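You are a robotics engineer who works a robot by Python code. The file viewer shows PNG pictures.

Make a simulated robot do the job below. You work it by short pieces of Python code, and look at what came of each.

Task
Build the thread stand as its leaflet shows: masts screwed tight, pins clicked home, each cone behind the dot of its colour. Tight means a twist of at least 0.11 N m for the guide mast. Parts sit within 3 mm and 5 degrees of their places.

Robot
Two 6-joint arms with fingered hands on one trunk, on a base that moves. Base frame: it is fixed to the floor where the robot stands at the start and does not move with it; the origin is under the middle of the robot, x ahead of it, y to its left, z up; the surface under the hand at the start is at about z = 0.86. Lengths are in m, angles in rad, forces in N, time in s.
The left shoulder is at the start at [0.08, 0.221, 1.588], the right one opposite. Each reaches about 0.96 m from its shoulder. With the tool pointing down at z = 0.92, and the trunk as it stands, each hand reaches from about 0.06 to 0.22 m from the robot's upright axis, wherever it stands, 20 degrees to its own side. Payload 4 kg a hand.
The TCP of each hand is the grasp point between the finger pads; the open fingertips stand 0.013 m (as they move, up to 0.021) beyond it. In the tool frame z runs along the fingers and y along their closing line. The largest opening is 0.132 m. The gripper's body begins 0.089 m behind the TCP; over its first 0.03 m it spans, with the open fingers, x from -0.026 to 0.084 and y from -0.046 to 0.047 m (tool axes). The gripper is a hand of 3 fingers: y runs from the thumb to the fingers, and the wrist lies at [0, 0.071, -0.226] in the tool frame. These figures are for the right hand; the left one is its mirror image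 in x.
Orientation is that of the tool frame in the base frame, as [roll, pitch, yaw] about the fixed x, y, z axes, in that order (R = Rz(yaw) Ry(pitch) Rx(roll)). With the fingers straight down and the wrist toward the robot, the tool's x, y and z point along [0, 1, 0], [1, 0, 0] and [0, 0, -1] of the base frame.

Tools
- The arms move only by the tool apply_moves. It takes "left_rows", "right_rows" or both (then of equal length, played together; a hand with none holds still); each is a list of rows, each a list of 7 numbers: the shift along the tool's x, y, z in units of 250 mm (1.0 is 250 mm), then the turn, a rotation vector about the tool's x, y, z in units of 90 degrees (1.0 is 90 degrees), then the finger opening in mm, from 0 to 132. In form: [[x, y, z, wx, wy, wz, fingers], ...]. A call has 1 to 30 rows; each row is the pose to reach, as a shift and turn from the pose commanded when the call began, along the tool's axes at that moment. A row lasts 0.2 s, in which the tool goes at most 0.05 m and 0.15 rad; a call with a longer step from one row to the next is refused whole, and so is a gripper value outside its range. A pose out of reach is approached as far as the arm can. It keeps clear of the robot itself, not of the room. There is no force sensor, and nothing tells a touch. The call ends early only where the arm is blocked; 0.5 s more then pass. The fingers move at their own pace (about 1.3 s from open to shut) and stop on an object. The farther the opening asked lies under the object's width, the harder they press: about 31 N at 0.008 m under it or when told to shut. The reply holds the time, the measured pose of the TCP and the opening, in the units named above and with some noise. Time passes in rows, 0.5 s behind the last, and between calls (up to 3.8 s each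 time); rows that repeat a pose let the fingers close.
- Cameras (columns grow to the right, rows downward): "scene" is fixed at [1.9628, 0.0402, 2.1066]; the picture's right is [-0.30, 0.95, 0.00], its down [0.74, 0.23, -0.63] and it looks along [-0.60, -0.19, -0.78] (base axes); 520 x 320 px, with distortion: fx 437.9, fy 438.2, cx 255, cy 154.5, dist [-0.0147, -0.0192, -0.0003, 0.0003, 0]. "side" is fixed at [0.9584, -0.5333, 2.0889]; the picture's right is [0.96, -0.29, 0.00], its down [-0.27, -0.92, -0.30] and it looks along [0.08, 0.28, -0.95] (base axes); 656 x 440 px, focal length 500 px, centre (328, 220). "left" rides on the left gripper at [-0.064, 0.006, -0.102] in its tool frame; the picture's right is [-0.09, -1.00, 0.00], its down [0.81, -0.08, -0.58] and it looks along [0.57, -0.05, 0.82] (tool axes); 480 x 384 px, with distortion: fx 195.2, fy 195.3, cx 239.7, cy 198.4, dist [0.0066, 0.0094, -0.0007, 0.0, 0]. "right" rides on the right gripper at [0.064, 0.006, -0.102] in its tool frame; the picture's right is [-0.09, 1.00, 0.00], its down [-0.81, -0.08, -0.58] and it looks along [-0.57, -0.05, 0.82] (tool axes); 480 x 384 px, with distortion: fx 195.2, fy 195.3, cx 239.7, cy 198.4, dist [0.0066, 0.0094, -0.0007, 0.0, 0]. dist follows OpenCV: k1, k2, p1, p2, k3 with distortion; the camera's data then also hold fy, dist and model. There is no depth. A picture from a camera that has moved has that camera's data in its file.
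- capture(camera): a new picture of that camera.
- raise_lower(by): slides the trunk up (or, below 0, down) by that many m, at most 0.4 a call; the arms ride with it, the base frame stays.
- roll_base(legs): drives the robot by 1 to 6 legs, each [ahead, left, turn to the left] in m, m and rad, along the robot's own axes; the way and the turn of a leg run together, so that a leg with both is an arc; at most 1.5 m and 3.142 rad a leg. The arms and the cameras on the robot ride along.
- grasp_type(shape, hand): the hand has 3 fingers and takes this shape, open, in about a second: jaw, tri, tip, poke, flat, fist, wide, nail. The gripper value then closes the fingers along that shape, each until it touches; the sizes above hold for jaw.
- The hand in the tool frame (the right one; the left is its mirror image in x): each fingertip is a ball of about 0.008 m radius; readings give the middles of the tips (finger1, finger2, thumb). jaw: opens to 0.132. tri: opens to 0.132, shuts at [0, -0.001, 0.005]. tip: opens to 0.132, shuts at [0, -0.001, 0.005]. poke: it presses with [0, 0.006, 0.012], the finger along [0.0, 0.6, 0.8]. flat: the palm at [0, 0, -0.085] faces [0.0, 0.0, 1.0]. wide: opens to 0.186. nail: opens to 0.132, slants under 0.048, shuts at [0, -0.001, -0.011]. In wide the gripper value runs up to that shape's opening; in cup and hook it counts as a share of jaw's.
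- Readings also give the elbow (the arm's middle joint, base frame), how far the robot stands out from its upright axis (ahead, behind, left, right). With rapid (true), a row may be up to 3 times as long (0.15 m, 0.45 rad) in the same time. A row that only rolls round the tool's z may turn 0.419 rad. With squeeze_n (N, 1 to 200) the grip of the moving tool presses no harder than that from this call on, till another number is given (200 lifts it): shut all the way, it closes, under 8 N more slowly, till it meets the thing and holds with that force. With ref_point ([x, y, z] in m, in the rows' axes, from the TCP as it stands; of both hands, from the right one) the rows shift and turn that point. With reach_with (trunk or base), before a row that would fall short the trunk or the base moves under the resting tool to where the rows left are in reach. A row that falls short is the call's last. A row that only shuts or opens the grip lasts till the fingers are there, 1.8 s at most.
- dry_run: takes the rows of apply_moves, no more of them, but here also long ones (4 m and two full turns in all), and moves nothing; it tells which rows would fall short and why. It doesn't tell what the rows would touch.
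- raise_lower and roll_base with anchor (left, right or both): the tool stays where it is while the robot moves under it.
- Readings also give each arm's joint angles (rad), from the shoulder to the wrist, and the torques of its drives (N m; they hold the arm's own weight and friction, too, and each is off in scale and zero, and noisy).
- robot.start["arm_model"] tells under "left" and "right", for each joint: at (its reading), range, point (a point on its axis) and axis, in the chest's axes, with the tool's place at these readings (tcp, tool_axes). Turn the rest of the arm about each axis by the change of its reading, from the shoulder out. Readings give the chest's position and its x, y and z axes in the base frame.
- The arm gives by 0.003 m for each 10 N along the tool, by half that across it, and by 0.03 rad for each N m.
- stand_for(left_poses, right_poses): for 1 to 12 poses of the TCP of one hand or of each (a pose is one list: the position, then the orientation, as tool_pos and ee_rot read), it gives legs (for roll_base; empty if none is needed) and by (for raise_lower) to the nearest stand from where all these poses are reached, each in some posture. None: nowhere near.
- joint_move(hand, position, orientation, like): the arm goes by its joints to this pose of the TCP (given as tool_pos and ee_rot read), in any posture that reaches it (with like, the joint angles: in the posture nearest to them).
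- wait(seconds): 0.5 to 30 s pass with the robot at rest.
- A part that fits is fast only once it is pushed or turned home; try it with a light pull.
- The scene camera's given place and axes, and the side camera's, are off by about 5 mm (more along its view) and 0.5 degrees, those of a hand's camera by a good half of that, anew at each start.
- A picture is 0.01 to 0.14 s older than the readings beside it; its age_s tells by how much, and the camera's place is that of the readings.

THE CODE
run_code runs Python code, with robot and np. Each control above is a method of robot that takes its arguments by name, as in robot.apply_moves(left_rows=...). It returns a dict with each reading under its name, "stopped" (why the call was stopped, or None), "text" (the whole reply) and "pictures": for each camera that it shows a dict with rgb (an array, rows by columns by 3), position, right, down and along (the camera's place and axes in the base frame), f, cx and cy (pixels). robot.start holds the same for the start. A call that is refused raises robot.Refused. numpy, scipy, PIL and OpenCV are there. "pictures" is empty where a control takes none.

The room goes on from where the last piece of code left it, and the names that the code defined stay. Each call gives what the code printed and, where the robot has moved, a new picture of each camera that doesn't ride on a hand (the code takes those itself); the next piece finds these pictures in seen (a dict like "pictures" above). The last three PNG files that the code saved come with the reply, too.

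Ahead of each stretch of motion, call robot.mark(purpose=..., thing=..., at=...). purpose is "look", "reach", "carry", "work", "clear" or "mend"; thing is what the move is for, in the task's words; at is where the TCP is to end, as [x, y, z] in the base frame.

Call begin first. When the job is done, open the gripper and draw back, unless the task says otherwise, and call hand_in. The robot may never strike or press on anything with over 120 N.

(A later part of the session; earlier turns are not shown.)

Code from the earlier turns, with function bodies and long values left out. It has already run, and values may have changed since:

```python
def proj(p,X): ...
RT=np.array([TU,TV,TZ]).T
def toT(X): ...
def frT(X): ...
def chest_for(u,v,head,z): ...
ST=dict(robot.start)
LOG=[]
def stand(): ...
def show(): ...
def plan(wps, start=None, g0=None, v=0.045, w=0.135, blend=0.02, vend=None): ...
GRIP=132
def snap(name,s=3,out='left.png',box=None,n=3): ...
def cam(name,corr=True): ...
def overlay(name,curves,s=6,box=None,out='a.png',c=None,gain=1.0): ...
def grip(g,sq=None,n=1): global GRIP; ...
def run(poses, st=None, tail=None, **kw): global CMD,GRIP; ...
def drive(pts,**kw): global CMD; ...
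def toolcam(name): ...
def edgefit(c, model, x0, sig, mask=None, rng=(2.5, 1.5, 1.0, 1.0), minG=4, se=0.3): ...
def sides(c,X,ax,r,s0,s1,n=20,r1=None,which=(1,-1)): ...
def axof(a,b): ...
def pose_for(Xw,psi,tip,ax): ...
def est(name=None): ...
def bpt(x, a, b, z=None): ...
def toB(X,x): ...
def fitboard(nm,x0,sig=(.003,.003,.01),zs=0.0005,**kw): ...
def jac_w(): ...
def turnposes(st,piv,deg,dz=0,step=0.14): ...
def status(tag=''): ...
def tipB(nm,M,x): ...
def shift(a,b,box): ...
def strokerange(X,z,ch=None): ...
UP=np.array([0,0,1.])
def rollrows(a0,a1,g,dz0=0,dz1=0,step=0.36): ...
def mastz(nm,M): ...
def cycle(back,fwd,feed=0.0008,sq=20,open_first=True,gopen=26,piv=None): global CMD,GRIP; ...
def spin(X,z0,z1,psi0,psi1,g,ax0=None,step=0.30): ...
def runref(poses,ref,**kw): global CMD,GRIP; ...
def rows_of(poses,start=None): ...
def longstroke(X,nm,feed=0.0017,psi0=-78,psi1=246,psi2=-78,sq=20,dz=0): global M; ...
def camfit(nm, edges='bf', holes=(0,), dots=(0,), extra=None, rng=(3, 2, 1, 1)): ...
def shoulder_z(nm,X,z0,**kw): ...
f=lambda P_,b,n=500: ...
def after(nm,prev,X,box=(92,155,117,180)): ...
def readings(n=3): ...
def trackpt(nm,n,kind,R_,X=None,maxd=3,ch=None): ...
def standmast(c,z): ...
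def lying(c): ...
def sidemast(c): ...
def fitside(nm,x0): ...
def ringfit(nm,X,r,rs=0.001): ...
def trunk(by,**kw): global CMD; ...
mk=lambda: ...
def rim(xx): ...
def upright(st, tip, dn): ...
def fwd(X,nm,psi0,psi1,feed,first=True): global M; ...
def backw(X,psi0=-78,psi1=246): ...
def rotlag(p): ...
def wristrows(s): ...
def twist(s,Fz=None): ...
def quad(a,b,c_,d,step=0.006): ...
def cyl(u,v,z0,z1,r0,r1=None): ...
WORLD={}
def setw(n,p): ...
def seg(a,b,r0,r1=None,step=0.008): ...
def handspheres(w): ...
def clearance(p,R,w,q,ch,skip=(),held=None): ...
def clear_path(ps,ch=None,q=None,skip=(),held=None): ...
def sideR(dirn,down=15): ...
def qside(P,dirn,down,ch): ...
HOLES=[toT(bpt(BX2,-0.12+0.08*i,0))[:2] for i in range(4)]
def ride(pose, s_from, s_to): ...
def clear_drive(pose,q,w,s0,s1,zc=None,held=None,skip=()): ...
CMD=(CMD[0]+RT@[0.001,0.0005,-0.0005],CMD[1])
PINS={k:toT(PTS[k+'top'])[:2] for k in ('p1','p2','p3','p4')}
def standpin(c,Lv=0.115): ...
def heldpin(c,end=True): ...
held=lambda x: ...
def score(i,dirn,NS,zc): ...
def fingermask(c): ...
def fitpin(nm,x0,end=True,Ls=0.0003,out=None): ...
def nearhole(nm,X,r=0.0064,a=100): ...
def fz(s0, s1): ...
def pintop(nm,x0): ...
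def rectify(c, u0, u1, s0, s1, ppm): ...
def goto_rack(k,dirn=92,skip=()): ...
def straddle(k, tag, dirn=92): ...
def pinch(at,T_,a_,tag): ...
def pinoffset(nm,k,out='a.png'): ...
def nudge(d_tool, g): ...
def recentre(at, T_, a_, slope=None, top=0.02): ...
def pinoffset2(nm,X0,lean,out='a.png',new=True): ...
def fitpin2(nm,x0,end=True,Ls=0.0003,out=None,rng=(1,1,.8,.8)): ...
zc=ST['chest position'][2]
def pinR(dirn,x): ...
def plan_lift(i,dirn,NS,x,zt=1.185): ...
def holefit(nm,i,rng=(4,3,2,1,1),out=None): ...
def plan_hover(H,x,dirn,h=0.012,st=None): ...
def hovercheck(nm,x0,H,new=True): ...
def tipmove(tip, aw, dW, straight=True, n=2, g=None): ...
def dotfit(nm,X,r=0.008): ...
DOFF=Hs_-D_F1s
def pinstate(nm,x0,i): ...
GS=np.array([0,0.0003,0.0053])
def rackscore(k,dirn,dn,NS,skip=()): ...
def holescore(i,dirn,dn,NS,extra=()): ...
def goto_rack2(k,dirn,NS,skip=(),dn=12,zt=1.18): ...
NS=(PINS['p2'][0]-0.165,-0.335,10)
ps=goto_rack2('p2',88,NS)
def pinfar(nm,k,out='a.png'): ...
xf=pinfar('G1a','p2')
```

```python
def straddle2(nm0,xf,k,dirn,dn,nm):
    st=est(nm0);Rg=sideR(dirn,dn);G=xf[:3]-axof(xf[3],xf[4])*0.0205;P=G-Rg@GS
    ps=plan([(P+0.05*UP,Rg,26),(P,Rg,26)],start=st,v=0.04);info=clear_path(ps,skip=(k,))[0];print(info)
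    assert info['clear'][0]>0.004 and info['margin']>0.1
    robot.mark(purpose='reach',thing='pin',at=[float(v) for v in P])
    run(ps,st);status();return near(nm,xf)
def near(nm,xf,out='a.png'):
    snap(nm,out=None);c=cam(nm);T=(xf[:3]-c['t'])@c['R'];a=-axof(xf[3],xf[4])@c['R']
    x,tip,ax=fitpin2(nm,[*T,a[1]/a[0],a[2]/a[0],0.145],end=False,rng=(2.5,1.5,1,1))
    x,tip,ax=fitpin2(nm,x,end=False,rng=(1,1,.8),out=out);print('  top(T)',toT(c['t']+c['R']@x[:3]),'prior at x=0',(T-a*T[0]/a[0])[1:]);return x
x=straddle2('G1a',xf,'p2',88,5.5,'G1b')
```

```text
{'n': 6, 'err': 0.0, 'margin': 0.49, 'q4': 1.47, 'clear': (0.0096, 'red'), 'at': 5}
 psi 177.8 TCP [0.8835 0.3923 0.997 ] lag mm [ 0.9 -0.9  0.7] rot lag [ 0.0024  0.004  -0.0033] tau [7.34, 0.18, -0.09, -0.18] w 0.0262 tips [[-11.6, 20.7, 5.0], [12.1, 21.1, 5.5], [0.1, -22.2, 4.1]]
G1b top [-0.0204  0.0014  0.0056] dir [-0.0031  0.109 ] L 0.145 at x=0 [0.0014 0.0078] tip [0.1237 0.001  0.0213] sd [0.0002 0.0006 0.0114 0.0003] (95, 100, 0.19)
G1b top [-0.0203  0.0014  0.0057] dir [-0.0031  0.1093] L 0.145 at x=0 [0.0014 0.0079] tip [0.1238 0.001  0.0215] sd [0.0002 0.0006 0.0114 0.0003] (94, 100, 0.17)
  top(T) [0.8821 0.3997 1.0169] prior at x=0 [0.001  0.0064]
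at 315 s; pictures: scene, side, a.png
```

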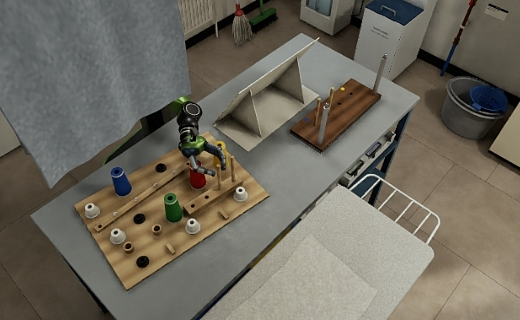

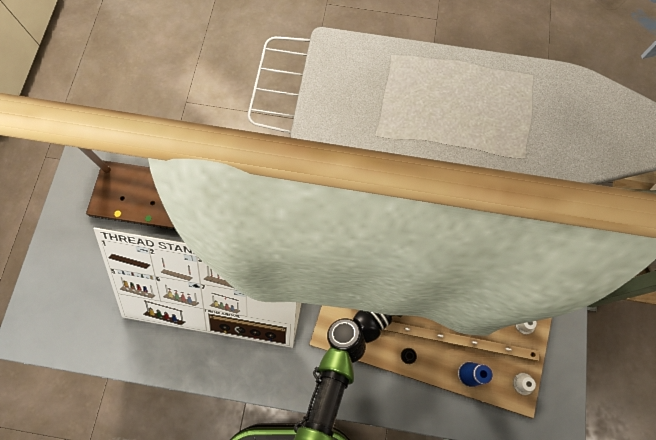

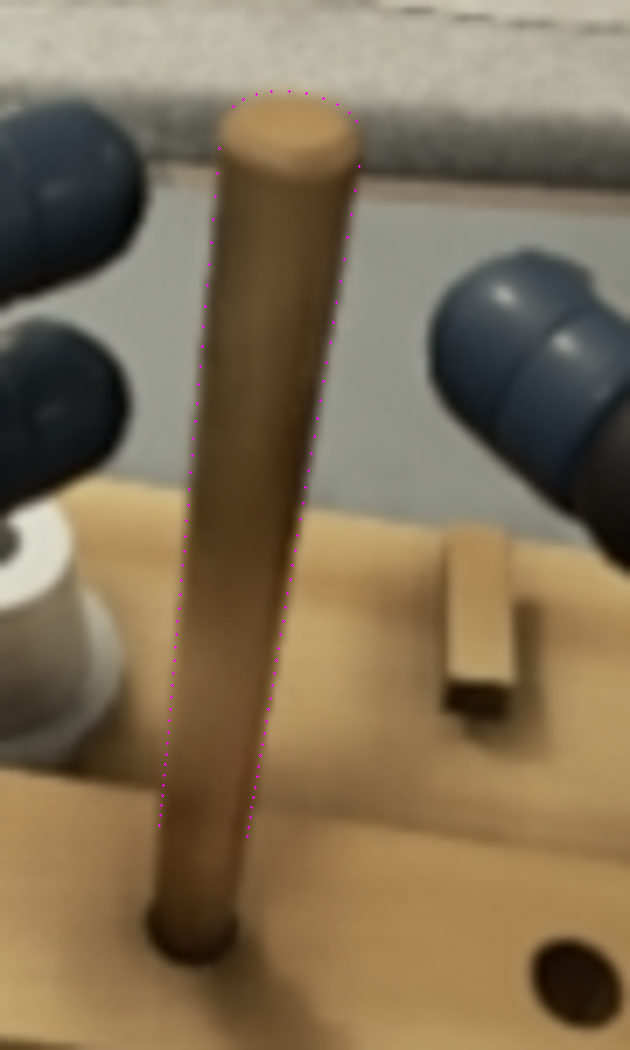

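```python
nudge([0,0.001,0.0017],26);status();snap('G1c',out=None)
x,tip,ax=fitpin2('G1c',x+np.array([0,-0.001,-0.0017,0,0,0]),end=False,rng=(2,1.5,1,1));x,tip,ax=fitpin2('G1c',x,end=False,out='a.png')
z0=x[2]-x[4]*x[0];y0=x[1]-x[3]*x[0]
if 0.0046<z0<0.0066 and abs(y0)<0.002:
    grip(4.5);status();snap('G1d',out=None)
    x,tip,ax=fitpin2('G1d',x+np.array([0,0,-0.001,0,0,0]),end=False,rng=(2,1.5,1,1),out='a.png')
```

```text
psi 177.8 TCP [0.8829 0.3951 0.9973] lag mm [1.2 0.2 1.1] rot lag [ 0.0024  0.004  -0.0033] tau [6.45, 0.05, -0.16, -0.25] w 0.0262 tips [[-11.6, 20.7, 5.0], [12.1, 21.1, 5.5], [0.1, -22.2, 4.1]]
G1c top [-0.0206  0.0012  0.0038] dir [-0.0034  0.1078] L 0.145 at x=0 [0.0012 0.006 ] tip [0.1236 0.0007 0.0194] sd [0.0002 0.0006 0.0115 0.0003] (92, 100, 0.2)
G1c top [-0.0207  0.0013  0.0037] dir [-0.0036  0.1093] L 0.145 at x=0 [0.0012 0.006 ] tip [0.1235 0.0007 0.0194] sd [0.0002 0.0006 0.0114 0.0003] (90, 100, 0.15)
 psi 177.8 TCP [0.8829 0.3951 0.9971] lag mm [1.2 0.2 0.9] rot lag [ 0.0024  0.004  -0.0033] tau [7.13, 0.1, -0.12, -0.2] w 0.0096 tips [[-12.2, 12.1, 4.2], [12.8, 12.5, 5.4], [-0.4, -13.1, 3.1]]
G1d top [-0.0212  0.0001  0.0019] dir [0.0012 0.1105] L 0.145 at x=0 [0.0002 0.0043] tip [0.1229 0.0003 0.0179] sd [0.0002 0.0007 0.011  0.0003] (87, 100, 0.21)
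at 316 s; pictures: scene, side, a.png
```

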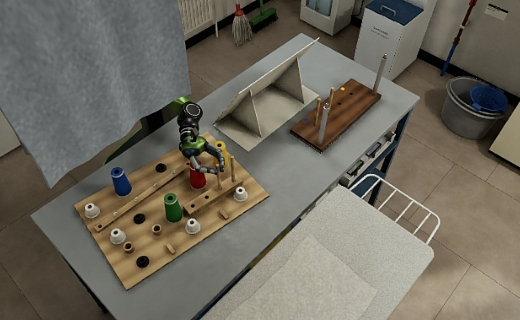

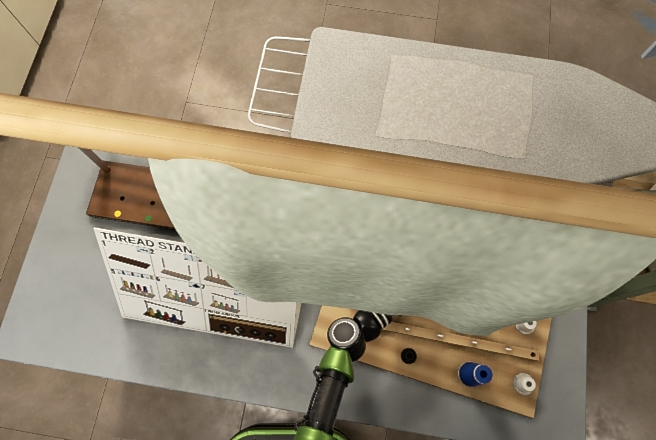

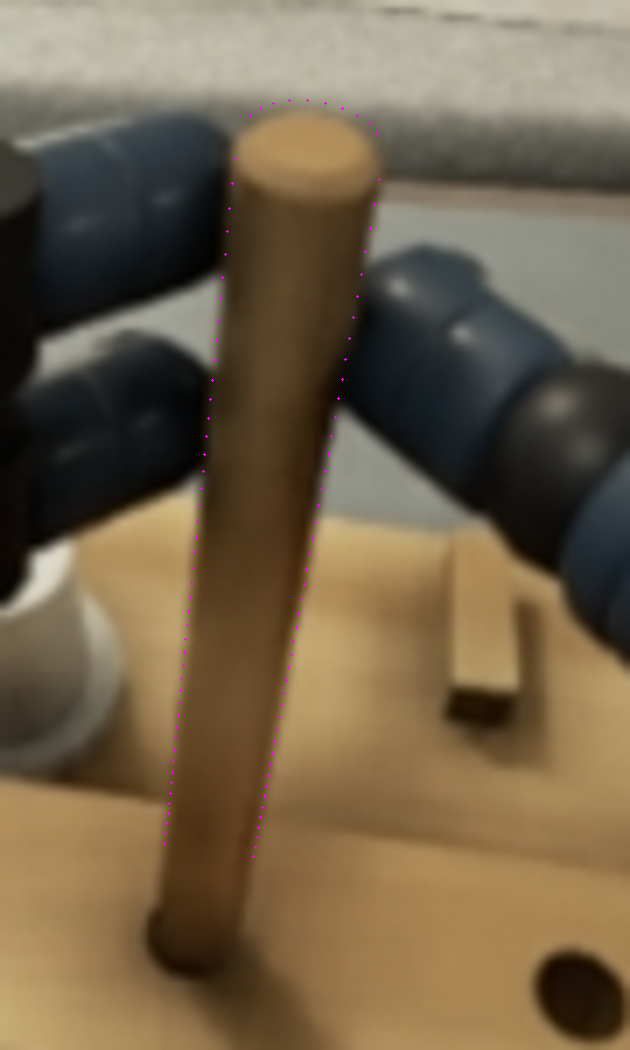

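```python
robot.mark(purpose='carry',thing='pin',at=[float(v) for v in frT([*HOLES[1],0.995])])
run([(CMD[0]+0.010*UP,CMD[1],GRIP)],CMD);status();snap('G1e',out=None)
x,tip,ax=fitpin2('G1e',x+np.array([0.001,0,0,0,0,0]),end=False,rng=(1.2,1,1,.8),out='a.png')
```

```text
psi 177.8 TCP [0.8827 0.3975 1.0065] lag mm [1.  2.6 0.3] rot lag [ 0.0044  0.0039 -0.0033] tau [7.34, 0.13, -0.42, -0.36] w 0.0045 tips [[-11.9, 1.4, 2.0], [11.9, 4.5, 2.0], [0.5, -3.9, -0.4]]
G1e top [-0.0188 -0.0005  0.002 ] dir [0.0056 0.1328] L 0.145 at x=0 [-0.0004  0.0045] tip [0.1249 0.0003 0.0211] sd [0.0003 0.0008 0.0197 0.0003] (57, 100, 0.22)
at 318 s; pictures: scene, side, a.png
```

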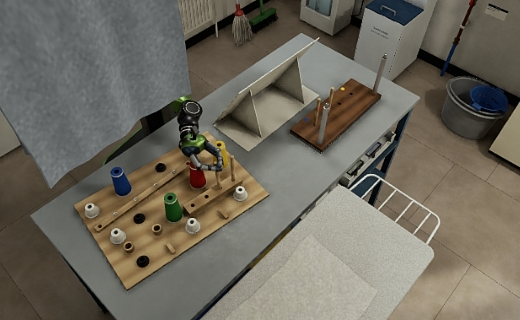

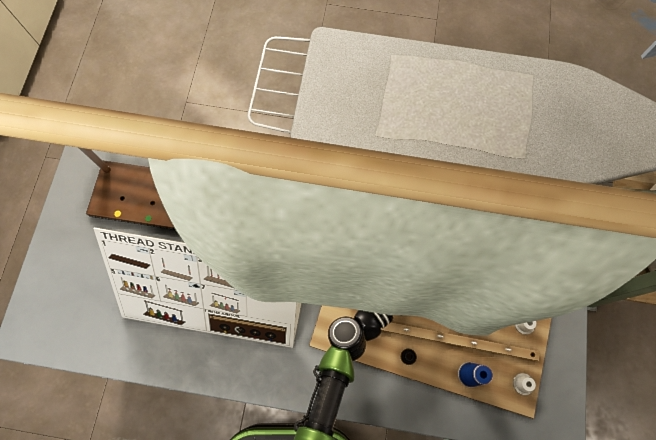

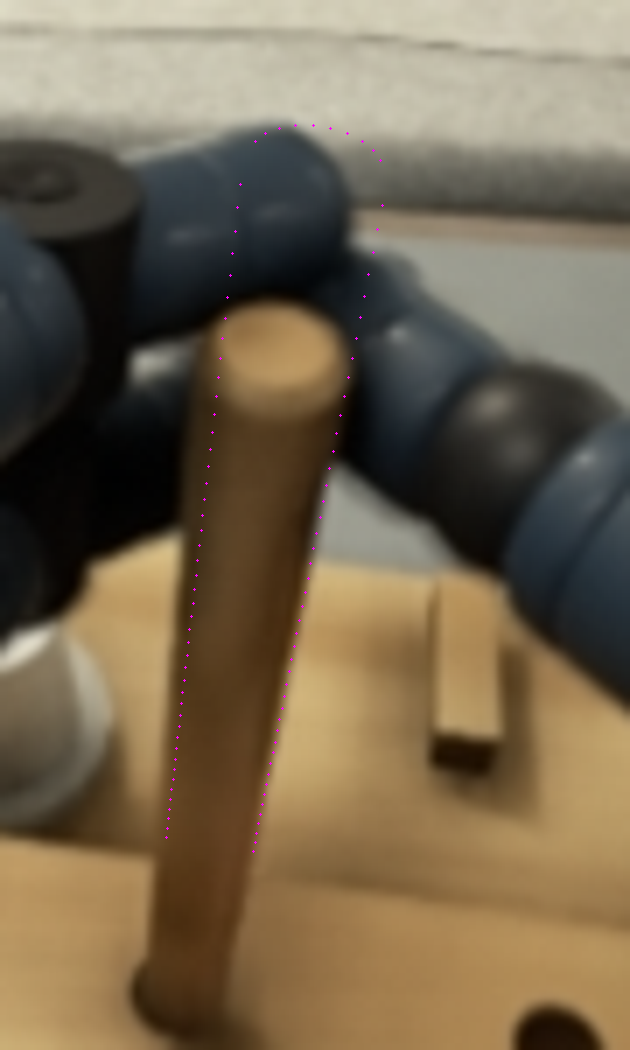

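```python
for a,b in zip(LOG[:-1],LOG[1:]):
    if 'left_grip_width' in b and b['clock']>230 and abs(a['left_grip_width']-b['left_grip_width'])>0.002:
        print(a['clock'],b['clock'],a['left_grip_width'],b['left_grip_width'],np.round(np.array(b['left_fingertips'])[:,1:]*1000,1).tolist())
x,tip,ax=fitpin2('G1e',[-0.011,0.002,-0.013,0.0,0.2,0.145],end=False,rng=(8,6,4,3,2,1,1))
x,tip,ax=fitpin2('G1e',x,end=False,out='a.png',rng=(3,2,1,1))
c=cam('G1e');print(toT(c['t']+c['R']@x[:3]),toT(c['t']+c['R']@tip))
def sidesonly(nm,x0,x_from=-0.013,x_to=0.09):
    c=toolcam(nm)
    def m(p):
        ax=np.array([1,p[2],p[3]]);ax/=np.linalg.norm(ax);return sides(c,np.array([0,p[0],p[1]]),ax,0.006,x_from,x_to,60)
    p0=[x0[1]-x0[3]*x0[0],x0[2]-x0[4]*x0[0],x0[3],x0[4]]
    p,sd,info=edgefit(c,m,p0,[.003,.004,.05,.05],fingermask(c),rng=(1.5,1,1,.8));return p,sd,info
for nm,x0 in (('E2',[-0.0226,-0.0036,-0.0007,-0.007,0.284]),('F1h',[-0.0198,0.0004,-0.0003,-0.0145,0.21]),('F1j',[-0.0211,0.0002,0.0019,-0.027,0.251]),('F1l',[-0.0226,-0.0011,0.0035,0.047,0.12]),('F1o',[-0.0196,-0.0027,0.0005,0.071,0.263]),('F1y',[-0.0221,-0.0009,0.0046,0.0256,0.048]),('G1b',[-0.0203,0.0014,0.0057,-0.003,0.109]),('G1c',[-0.0207,0.0013,0.0037,-0.0036,0.109]),('G1d',[-0.0212,0.0001,0.0019,0.001,0.11])):
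    print(nm,*sidesonly(nm,x0))
```

```text
232.6 234.4 0.0301 0.0267 [[21.5, 5.3], [20.2, 4.9], [-22.7, 4.8]]
234.4 236.2 0.0267 0.0131 [[11.2, 3.4], [11.3, 4.4], [-10.1, 1.1]]
253.5 255.5 0.0139 0.0255 [[21.0, 5.2], [20.6, 4.6], [-21.1, 3.6]]
265.8 267.1 0.0255 0.0081 [[2.2, 0.8], [7.6, 2.9], [-3.7, -0.9]]
267.1 268.8 0.0081 0.0241 [[19.8, 5.4], [19.5, 4.9], [-21.6, 4.4]]
270.2 271.7 0.0241 0.0098 [[10.2, 3.8], [13.3, 4.3], [-8.9, 1.5]]
271.7 273.4 0.0098 0.0255 [[20.6, 5.4], [19.9, 5.4], [-21.4, 4.0]]
273.4 274.7 0.0255 0.0063 [[5.9, 3.8], [5.2, 3.0], [-1.2, -1.0]]
274.7 275.9 0.0063 0.0235 [[19.4, 5.8], [19.7, 6.7], [-21.6, 2.8]]
275.9 277.5 0.0235 0.0063 [[10.2, 5.0], [12.1, 6.4], [-11.8, 4.0]]
277.5 278.4 0.0063 0.0034 [[5.8, 2.9], [5.5, 4.2], [-5.5, 2.3]]
278.4 280.1 0.0034 0.0244 [[19.7, 5.2], [20.8, 5.4], [-20.5, 4.4]]
280.1 281.4 0.0244 0.0117 [[9.8, 4.2], [11.9, 3.7], [-12.1, 2.6]]
293.5 294.9 0.0106 0.0066 [[3.7, 0.9], [3.1, 0.8], [-5.5, 0.4]]
294.9 297.5 0.0066 0.027 [[21.4, 5.4], [20.3, 4.3], [-21.9, 3.4]]
298.3 299.6 0.0268 0.0125 [[10.9, 4.1], [10.8, 4.2], [-11.5, 2.2]]
302.6 304.2 0.0121 0.0269 [[20.7, 5.0], [20.0, 4.7], [-22.2, 4.1]]
315.1 316.4 0.0262 0.0096 [[12.1, 4.2], [12.5, 5.4], [-13.1, 3.1]]
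316.4 317.2 0.0096 0.0045 [[1.4, 2.0], [4.5, 2.0], [-3.9, -0.4]]
G1e top [-0.0097  0.0023 -0.0132] dir [-0.0086  0.2111] L 0.145 at x=0 [ 0.0022 -0.0112] tip [0.1321 0.0011 0.0167] sd [0.0003 0.0005 0.009  0.0003] (93, 100, 0.21)
G1e top [-0.0096  0.0023 -0.0131] dir [-0.0086  0.211 ] L 0.145 at x=0 [ 0.0022 -0.0111] tip [0.1322 0.0011 0.0168] sd [0.0003 0.0005 0.009  0.0003] (93, 100, 0.2)
[0.8799 0.3838 1.017 ] [0.8814 0.4005 0.8729]
E2 [-0.0038  0.0061 -0.0058  0.275 ] [0.0001 0.0004 0.0018 0.011 ] (120, 120, 0.12)
F1h [ 0.0002  0.003  -0.0172  0.234 ] [0.     0.0004 0.0012 0.0107] (116, 120, 0.13)
F1j [-0.0004  0.0078 -0.0258  0.2357] [0.0001 0.0005 0.0012 0.0113] (116, 120, 0.11)
F1l [-0.0001  0.0068  0.049   0.1059] [0.0001 0.0005 0.0016 0.0117] (119, 120, 0.14)
F1o [-0.0013  0.0058  0.0721  0.258 ] [0.0001 0.0004 0.002  0.0109] (119, 120, 0.11)
F1y [-0.0003  0.0056  0.0258  0.048 ] [0.0001 0.0006 0.0016 0.0123] (112, 120, 0.21)
G1b [ 0.0014  0.0079 -0.0035  0.1096] [0.     0.0005 0.0013 0.0126] (117, 120, 0.15)
G1c [ 0.0012  0.0059 -0.0036  0.1097] [0.     0.0005 0.0013 0.0124] (114, 120, 0.13)
G1d [0.0002 0.0039 0.0005 0.1199] [0.0001 0.0006 0.0015 0.0129] (109, 120, 0.17)
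at 318 s; pictures: a.png
```

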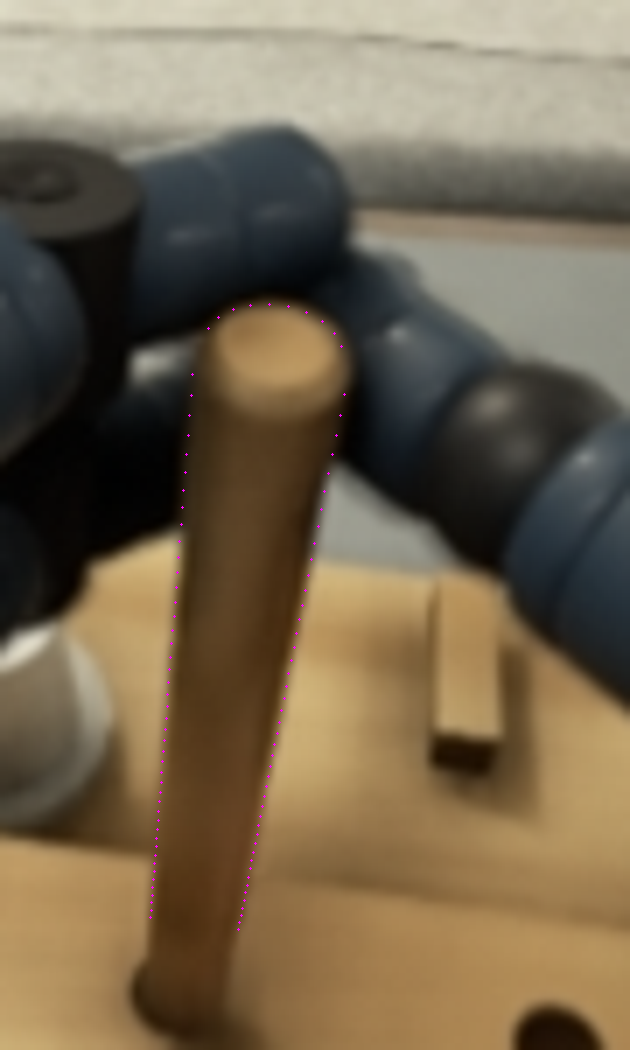

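```python
d=np.array([0.0100,0.0028,-0.0130]);P=CMD[0]+CMD[1]@d
ps=[(CMD[0],CMD[1],24),(CMD[0]+CMD[1]@(d*0.6),CMD[1],24),(P,CMD[1],24)]
info=clear_path(ps,skip=('p2',))[0];print(info);assert info['clear'][0]>0.004
robot.mark(purpose='mend',thing='pin',at=[float(v) for v in P])
run(ps,CMD);status();snap('G1f',out=None)
x,tip,ax=fitpin2('G1f',[-0.0198,-0.0005,0.0012,-0.008,0.205,0.145],end=False,rng=(3,2,1,1));x,tip,ax=fitpin2('G1f',x,end=False,out='a.png');print(sidesonly('G1f',x))
```

```text
{'n': 3, 'err': 0.0, 'margin': 0.63, 'q4': 1.51, 'clear': (0.0113, 'p1'), 'at': 0}
 psi 177.8 TCP [0.8816 0.3803 0.9987] lag mm [ 3.3 -0.8  1.3] rot lag [ 0.0024  0.004  -0.0033] tau [6.3, 0.16, -0.25, -0.28] w 0.0239 tips [[-12.4, 20.0, 5.1], [11.6, 20.2, 4.7], [-0.4, -21.5, 4.1]]
G1f top [-0.0191  0.0008  0.0029] dir [-0.0137  0.2102] L 0.145 at x=0 [0.0005 0.0069] tip [ 0.1228 -0.0012  0.0327] sd [0.0002 0.0006 0.0106 0.0003] (100, 100, 0.18)
G1f top [-0.0189  0.0007  0.0034] dir [-0.0132  0.2035] L 0.145 at x=0 [0.0005 0.0073] tip [ 0.1232 -0.0011  0.0323] sd [0.0002 0.0006 0.0106 0.0003] (100, 100, 0.16)
(array([ 0.0004,  0.008 , -0.0115,  0.1889]), array([0.0001, 0.0005, 0.0012, 0.0117]), (120, 120, 0.12))
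at 319 s; pictures: scene, side, a.png
```

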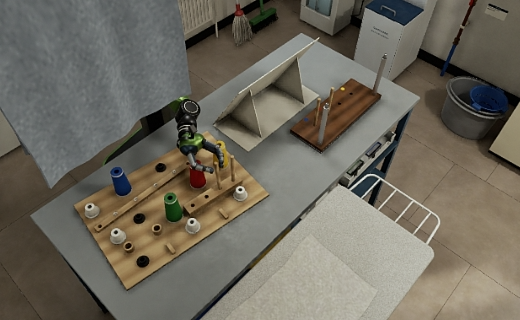

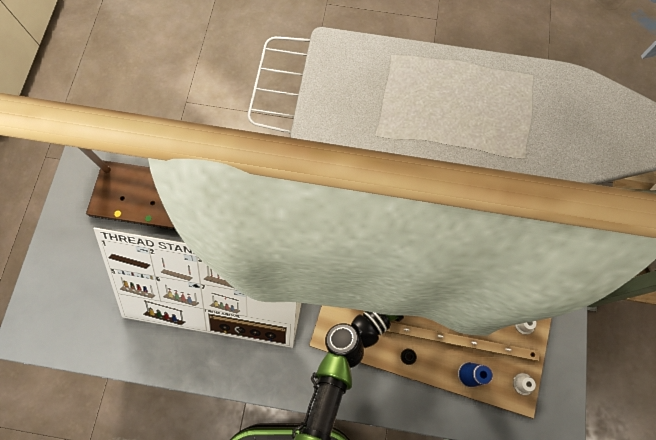

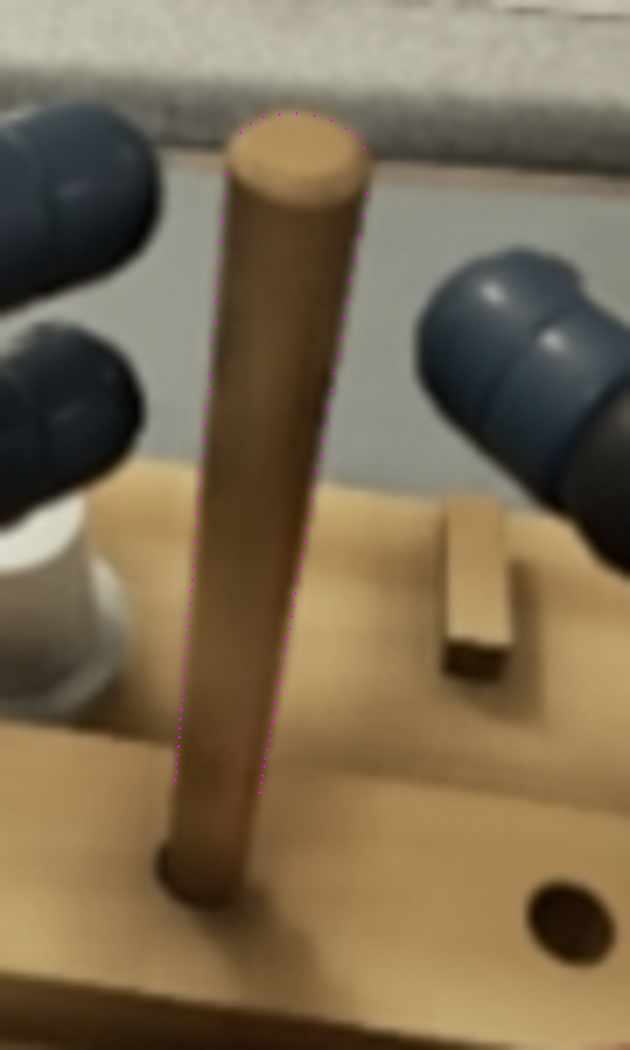

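```python
robot.mark(purpose='reach',thing='pin',at=[float(v) for v in CMD[0]])
nudge([0.001,0.0012,0.0015],24);status();snap('G1g',out=None)
x,tip,ax=fitpin2('G1g',x+np.array([-0.001,-0.001,-0.0017,0,0,0]),end=False,rng=(2,1.5,1,1));x,tip,ax=fitpin2('G1g',x,end=False,out='b.png');p,_,_=sidesonly('G1g',x);print(p)
if 0.0052<p[1]<0.0068 and -0.002<p[0]<0.0006:
    grip(7);status();snap('G1h',out=None)
    x,tip,ax=fitpin2('G1h',x+np.array([0,0,-0.001,0,0,0]),end=False,rng=(1.5,1,1,1),out='a.png');print(sidesonly('G1h',x))
```

```text
psi 177.8 TCP [0.8788 0.3827 0.9988] lag mm [1.6 0.2 2.5] rot lag [ 0.0024  0.004  -0.0033] tau [6.56, 0.17, -0.31, -0.25] w 0.0239 tips [[-12.4, 20.0, 5.1], [11.6, 20.2, 4.7], [-0.4, -21.5, 4.1]]
G1g top [-0.0199 -0.0003  0.0024] dir [-0.0133  0.205 ] L 0.145 at x=0 [-0.0006  0.0065] tip [ 0.1222 -0.0022  0.0315] sd [0.0002 0.0006 0.0105 0.0003] (100, 100, 0.14)
G1g top [-0.0198 -0.0003  0.0026] dir [-0.0132  0.2029] L 0.145 at x=0 [-0.0006  0.0066] tip [ 0.1223 -0.0022  0.0314] sd [0.0002 0.0006 0.0106 0.0003] (100, 100, 0.15)
[-0.0006  0.0069 -0.012   0.1934]
at 320 s; pictures: scene, side, b.png
```

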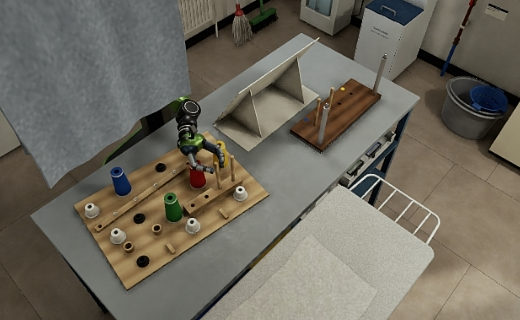

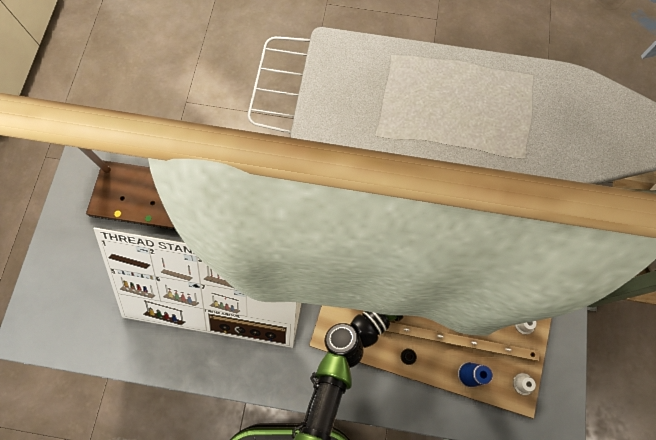

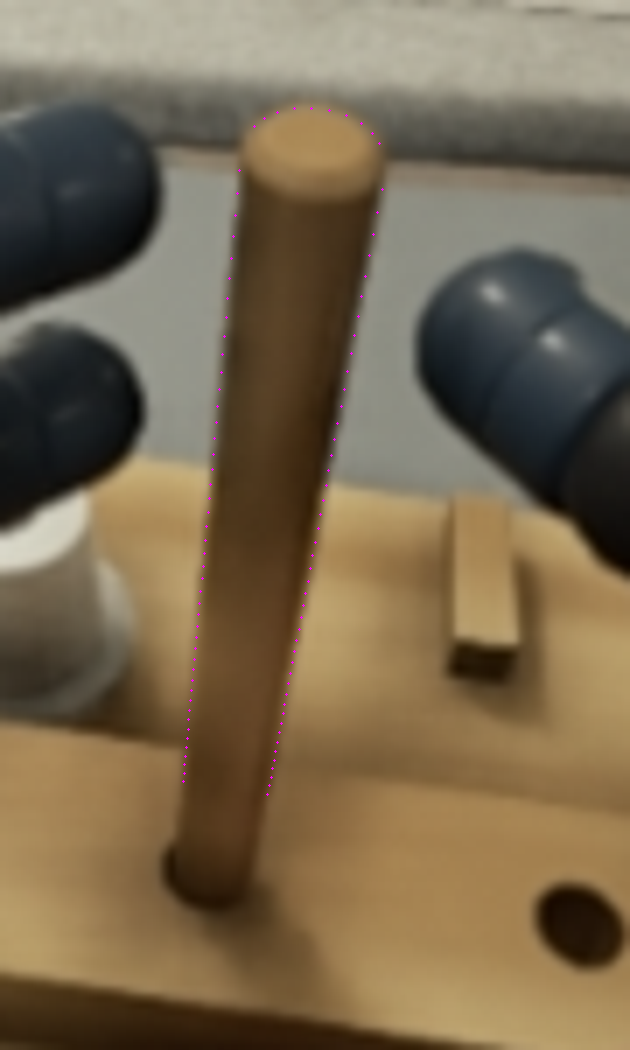

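```python
grip(7);status();snap('G1h',out=None)
x,tip,ax=fitpin2('G1h',x+np.array([0,0,-0.001,0,0,0]),end=False,rng=(1.5,1,1,1),out='a.png');print(sidesonly('G1h',x))
```

```text
psi 177.8 TCP [0.8786 0.3832 0.9985] lag mm [1.4 0.6 2.2] rot lag [ 0.0024  0.004  -0.0033] tau [6.72, -0.02, -0.13, -0.23] w 0.011 tips [[-11.6, 12.1, 3.8], [12.3, 12.1, 5.0], [-0.7, -10.0, 3.0]]
G1h top [-0.0198  0.0012  0.0016] dir [-0.0233  0.1991] L 0.145 at x=0 [0.0007 0.0056] tip [ 0.1224 -0.0021  0.0299] sd [0.0003 0.0007 0.0111 0.0003] (80, 100, 0.18)
(array([ 0.0006,  0.0064, -0.0216,  0.1836]), array([0.0001, 0.0007, 0.0015, 0.0138]), (96, 120, 0.12))
at 321 s; pictures: scene, side, a.png
```

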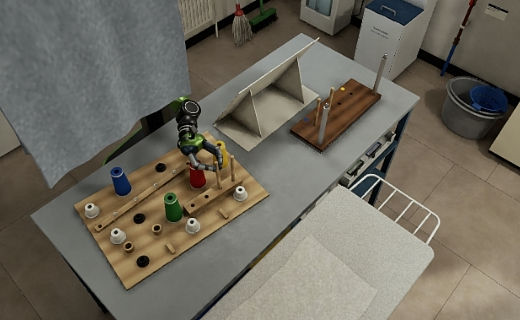

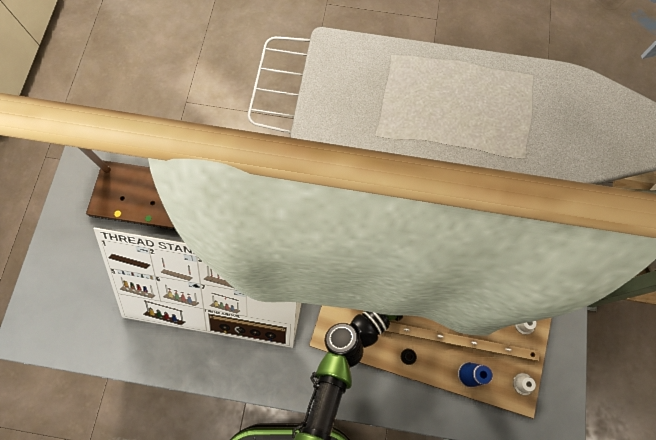

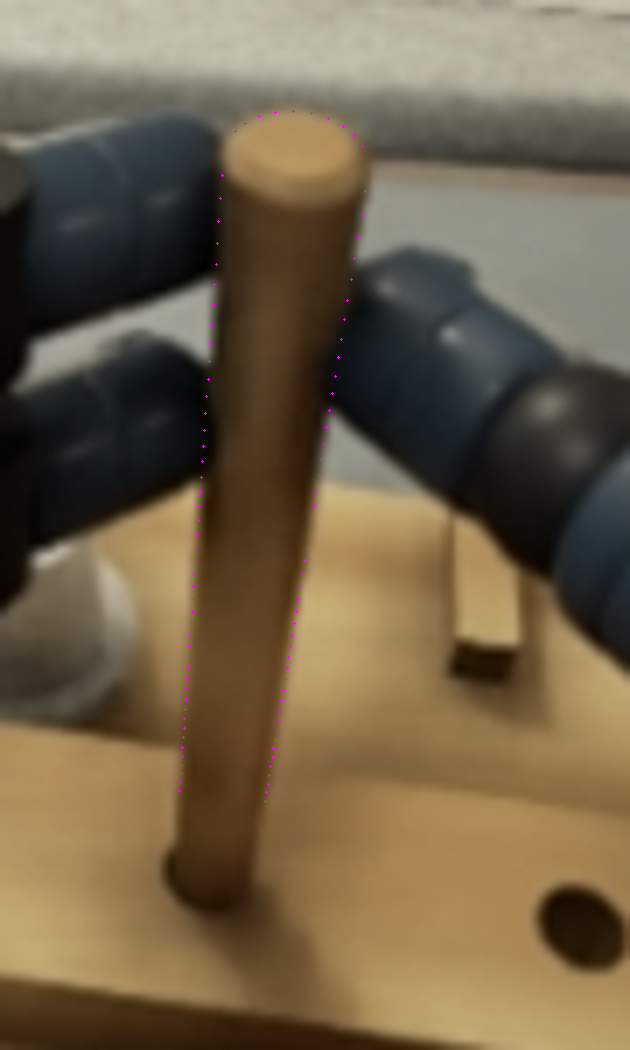

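```python
robot.mark(purpose='carry',thing='pin',at=[float(v) for v in frT([*HOLES[1],0.995])])
run([(CMD[0]-0.010*(CMD[1]@ax),CMD[1],GRIP)],CMD);status();snap('G1i',out=None)
x,tip,ax=fitpin2('G1i',x,end=False,rng=(1.5,1,1,.8),out='a.png');print(sidesonly('G1i',x))
```

```text
psi 177.8 TCP [0.8776 0.3822 1.0071] lag mm [0.6 0.7 0.8] rot lag [ 0.0023  0.0023 -0.0032] tau [6.84, 0.18, -0.05, -0.26] w 0.0111 tips [[-11.6, 12.1, 3.8], [12.3, 12.1, 5.0], [-0.7, -10.0, 3.0]]
G1i top [-0.02    0.001   0.0017] dir [-0.0254  0.1985] L 0.145 at x=0 [0.0005 0.0057] tip [ 0.1222 -0.0026  0.03  ] sd [0.0003 0.0007 0.011  0.0003] (78, 100, 0.18)
(array([ 0.0005,  0.0059, -0.0262,  0.1964]), array([0.0001, 0.0006, 0.0014, 0.0135]), (97, 120, 0.12))
at 322 s; pictures: scene, side, a.png
```

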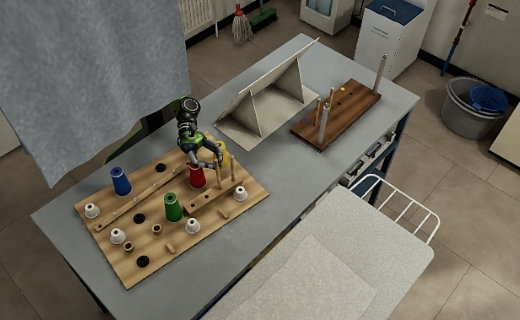

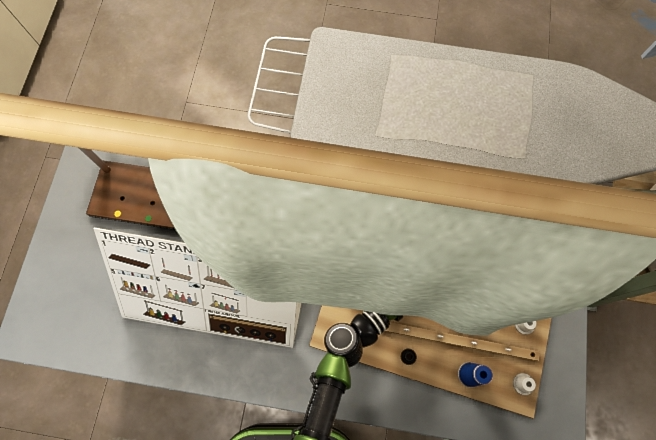

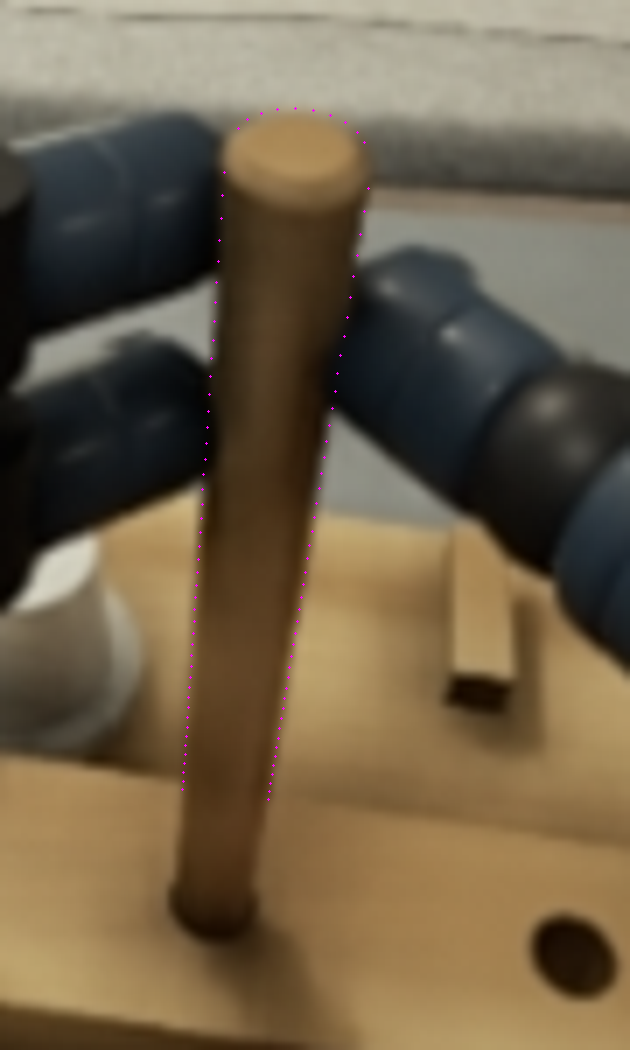

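```python
XP=x.copy();WORLD.pop('p2',None);NS=(0.0,-0.325,10)
ps,hov=plan_lift(1,48,NS,XP)
info=clear_path(ps[3:],held=held(XP),skip=('rack',))[0];assert info['clear'][0]>0.015 and info['margin']>0.1
run(ps,CMD);status();snap('G1j',out=None)
x,tip,ax=fitpin2('G1j',XP,end=True,out='b.png',rng=(4,3,2,1,1))
if ST['left_grip_width']>0.009:
    drive([NS]);status();show();snap('G1k',s=2,out='left.png')
    x,tip,ax=fitpin2('G1k',x,end=True,out='a.png',rng=(4,3,2,1,1))
```

```text
{'n': 7, 'err': 0.0, 'margin': 0.54, 'q4': 1.8, 'clear': (0.0425, 'p1'), 'at': 0} (0.0364, 'q4', np.float64(0.79)) [0.9877 0.4215 1.185 ]
 psi 137.6 TCP [0.989  0.4234 1.1845] lag mm [ 1.3  1.9 -0.5] rot lag [ 0.0036  0.0047 -0.0019] tau [6.58, 0.61, 0.56, -0.19] w 0.0112 tips [[-11.6, 12.1, 3.8], [12.3, 12.1, 5.0], [-0.7, -10.0, 3.0]]
G1j top [-0.019   0.0009  0.0022] dir [-0.0228  0.1903] L 0.1451 at x=0 [0.0004 0.0059] tip [ 0.1234 -0.0024  0.0293] sd [0.0002 0.0006 0.0033 0.0003] (93, 110, 0.26)
 psi 137.6 TCP [0.2768 0.4299 1.1837] lag mm [0. 0. 0.] rot lag [0. 0. 0.] tau [6.63, 0.52, 0.76, -0.21] w 0.0112 tips [[-11.6, 12.1, 3.8], [12.1, 11.5, 3.9], [0.2, -12.0, 2.9]]
t 329.4 TCP(T) [0.2768 0.4299 1.1837] psi 137.6 z(T) [ 0.6574  0.7286 -0.1923] grip 0.0112 stand [ 0.005 -0.33   9.545] chest z 1.5303
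  q [1.33, 0.093, 0.0, 1.794, 1.349, -1.438, 0.45] tau [1.65, 12.35, -0.49, 6.63, 0.52, 0.76, -0.21]
G1k top [-0.019   0.0007  0.0026] dir [-0.029   0.1767] L 0.1451 at x=0 [0.0002 0.0059] tip [ 0.1238 -0.0034  0.0278] sd [0.0003 0.0007 0.0039 0.0003] (82, 110, 0.23)
at 329 s; pictures: scene, side, b.png, left.png, a.png
```

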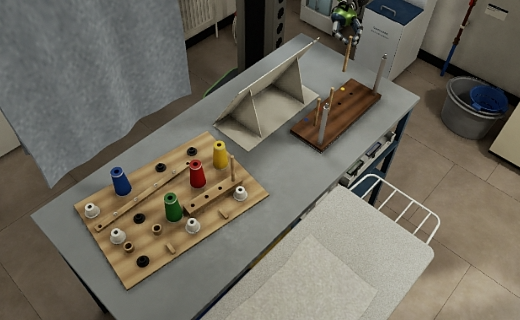

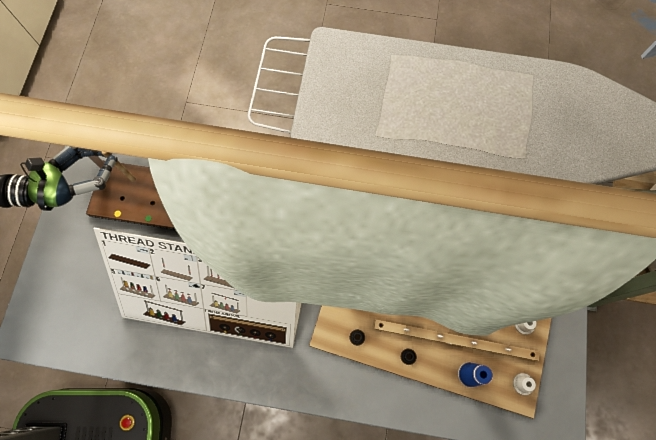

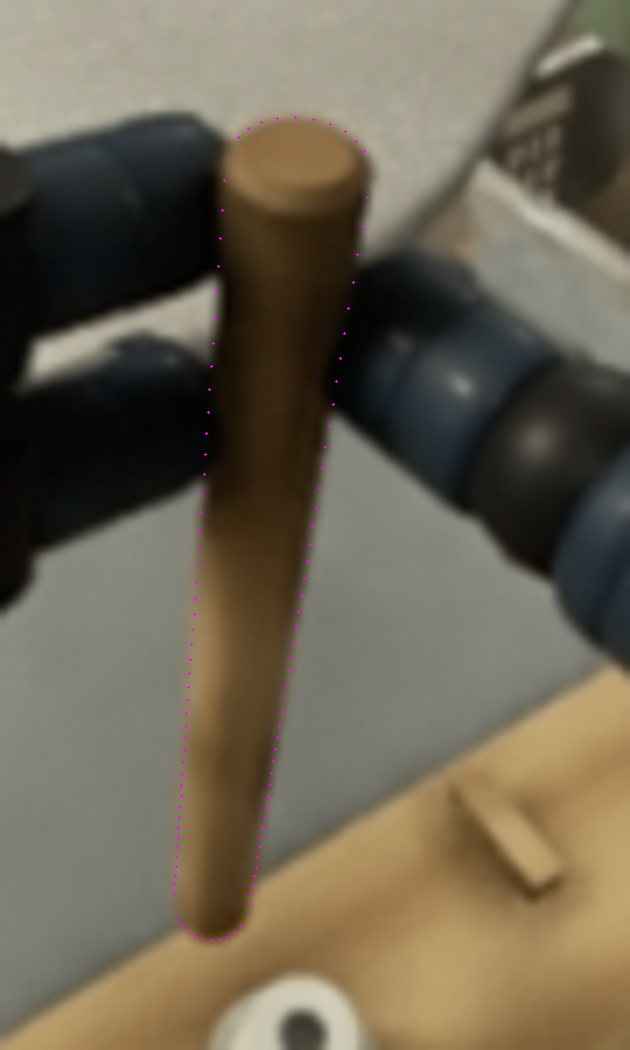

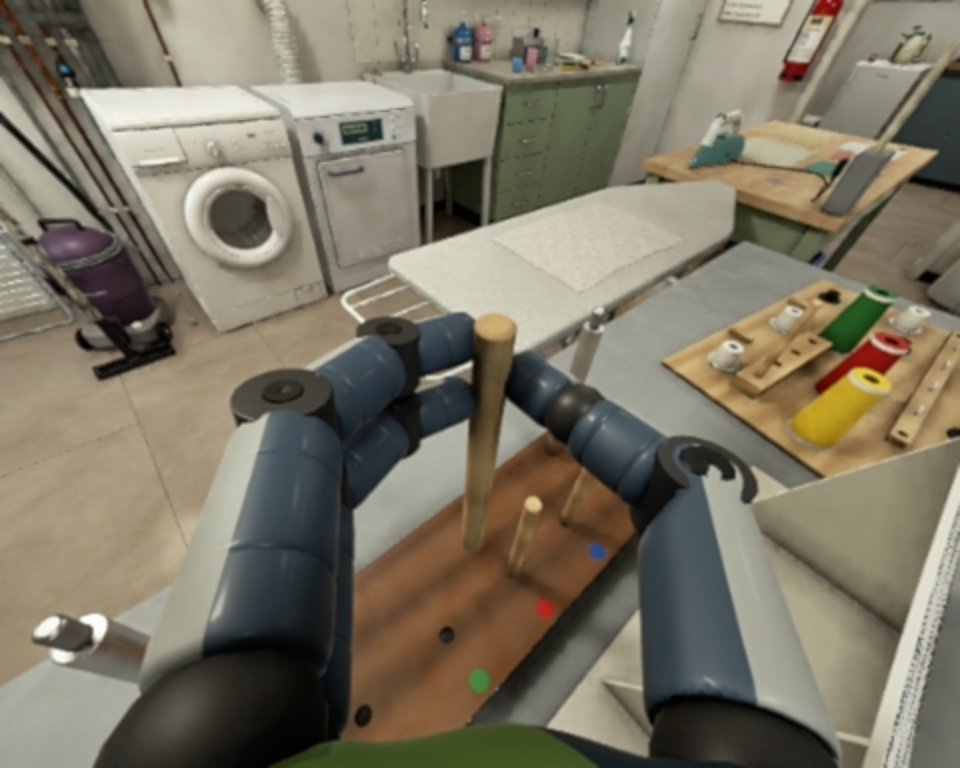

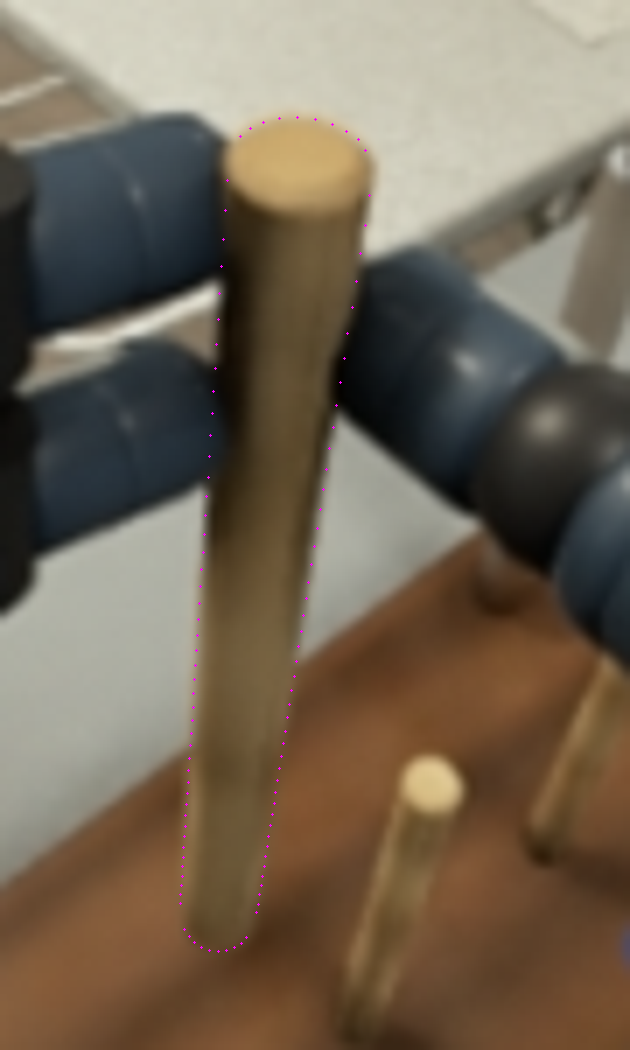

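```python
XP=x.copy();H2=holefit('G1k',1);D,r,info=dotfit('G1k',H2-DOFF);print((H2-D)@RT,r,info)
st=est('G1k');ps=plan_hover(H2,XP,48,h=0.011,st=st)
robot.mark(purpose='carry',thing='pin',at=[float(v) for v in ps[-1][0]])
run(ps,st);status();FREE=dict(ST)
x,tip,ax,Hn,tw,aw=hovercheck('G1l',XP,H2)
D,r,info=dotfit('G1l',H2-DOFF);print('hole-dot',(Hn-D)@RT,r,info)
```

```text
hole 2 [0.2648 0.4359 0.881 ] vs [0.2661 0.435 ] (28, 28, 0.12)
[-0.0007  0.0421  0.    ] 0.007623010496396969 (32, 32, 0.1)
{'n': 6, 'err': 0.0, 'margin': 0.51, 'q4': 1.26, 'clear': (0.04, 'leaflet'), 'at': 1}
 psi 137.9 TCP [0.2614 0.4326 1.0205] lag mm [0.4 1.2 1.8] rot lag [-0.0017  0.0033 -0.0028] tau [6.35, 0.51, 0.2, -0.18] w 0.0112 tips [[-11.6, 12.1, 3.8], [12.1, 11.5, 3.9], [0.2, -12.0, 2.9]]
G1l top [-0.0194  0.0006  0.0017] dir [-0.0241  0.1841] L 0.145 at x=0 [0.0001 0.0052] tip [ 0.1231 -0.0028  0.0279] sd [0.0003 0.0007 0.0037 0.0003] (86, 110, 0.27)
tip [0.2645 0.4371 0.8938] axis [-0.0021  0.0067 -1.    ] hole [0.2664 0.4367 0.881 ] (20, 20, 0.22) err(T) [ 0.0019 -0.0004 -0.0128]
hole-dot [-0.0006  0.0423  0.    ] 0.007811979321555307 (32, 32, 0.17)
at 331 s; pictures: scene, side, a.png
```

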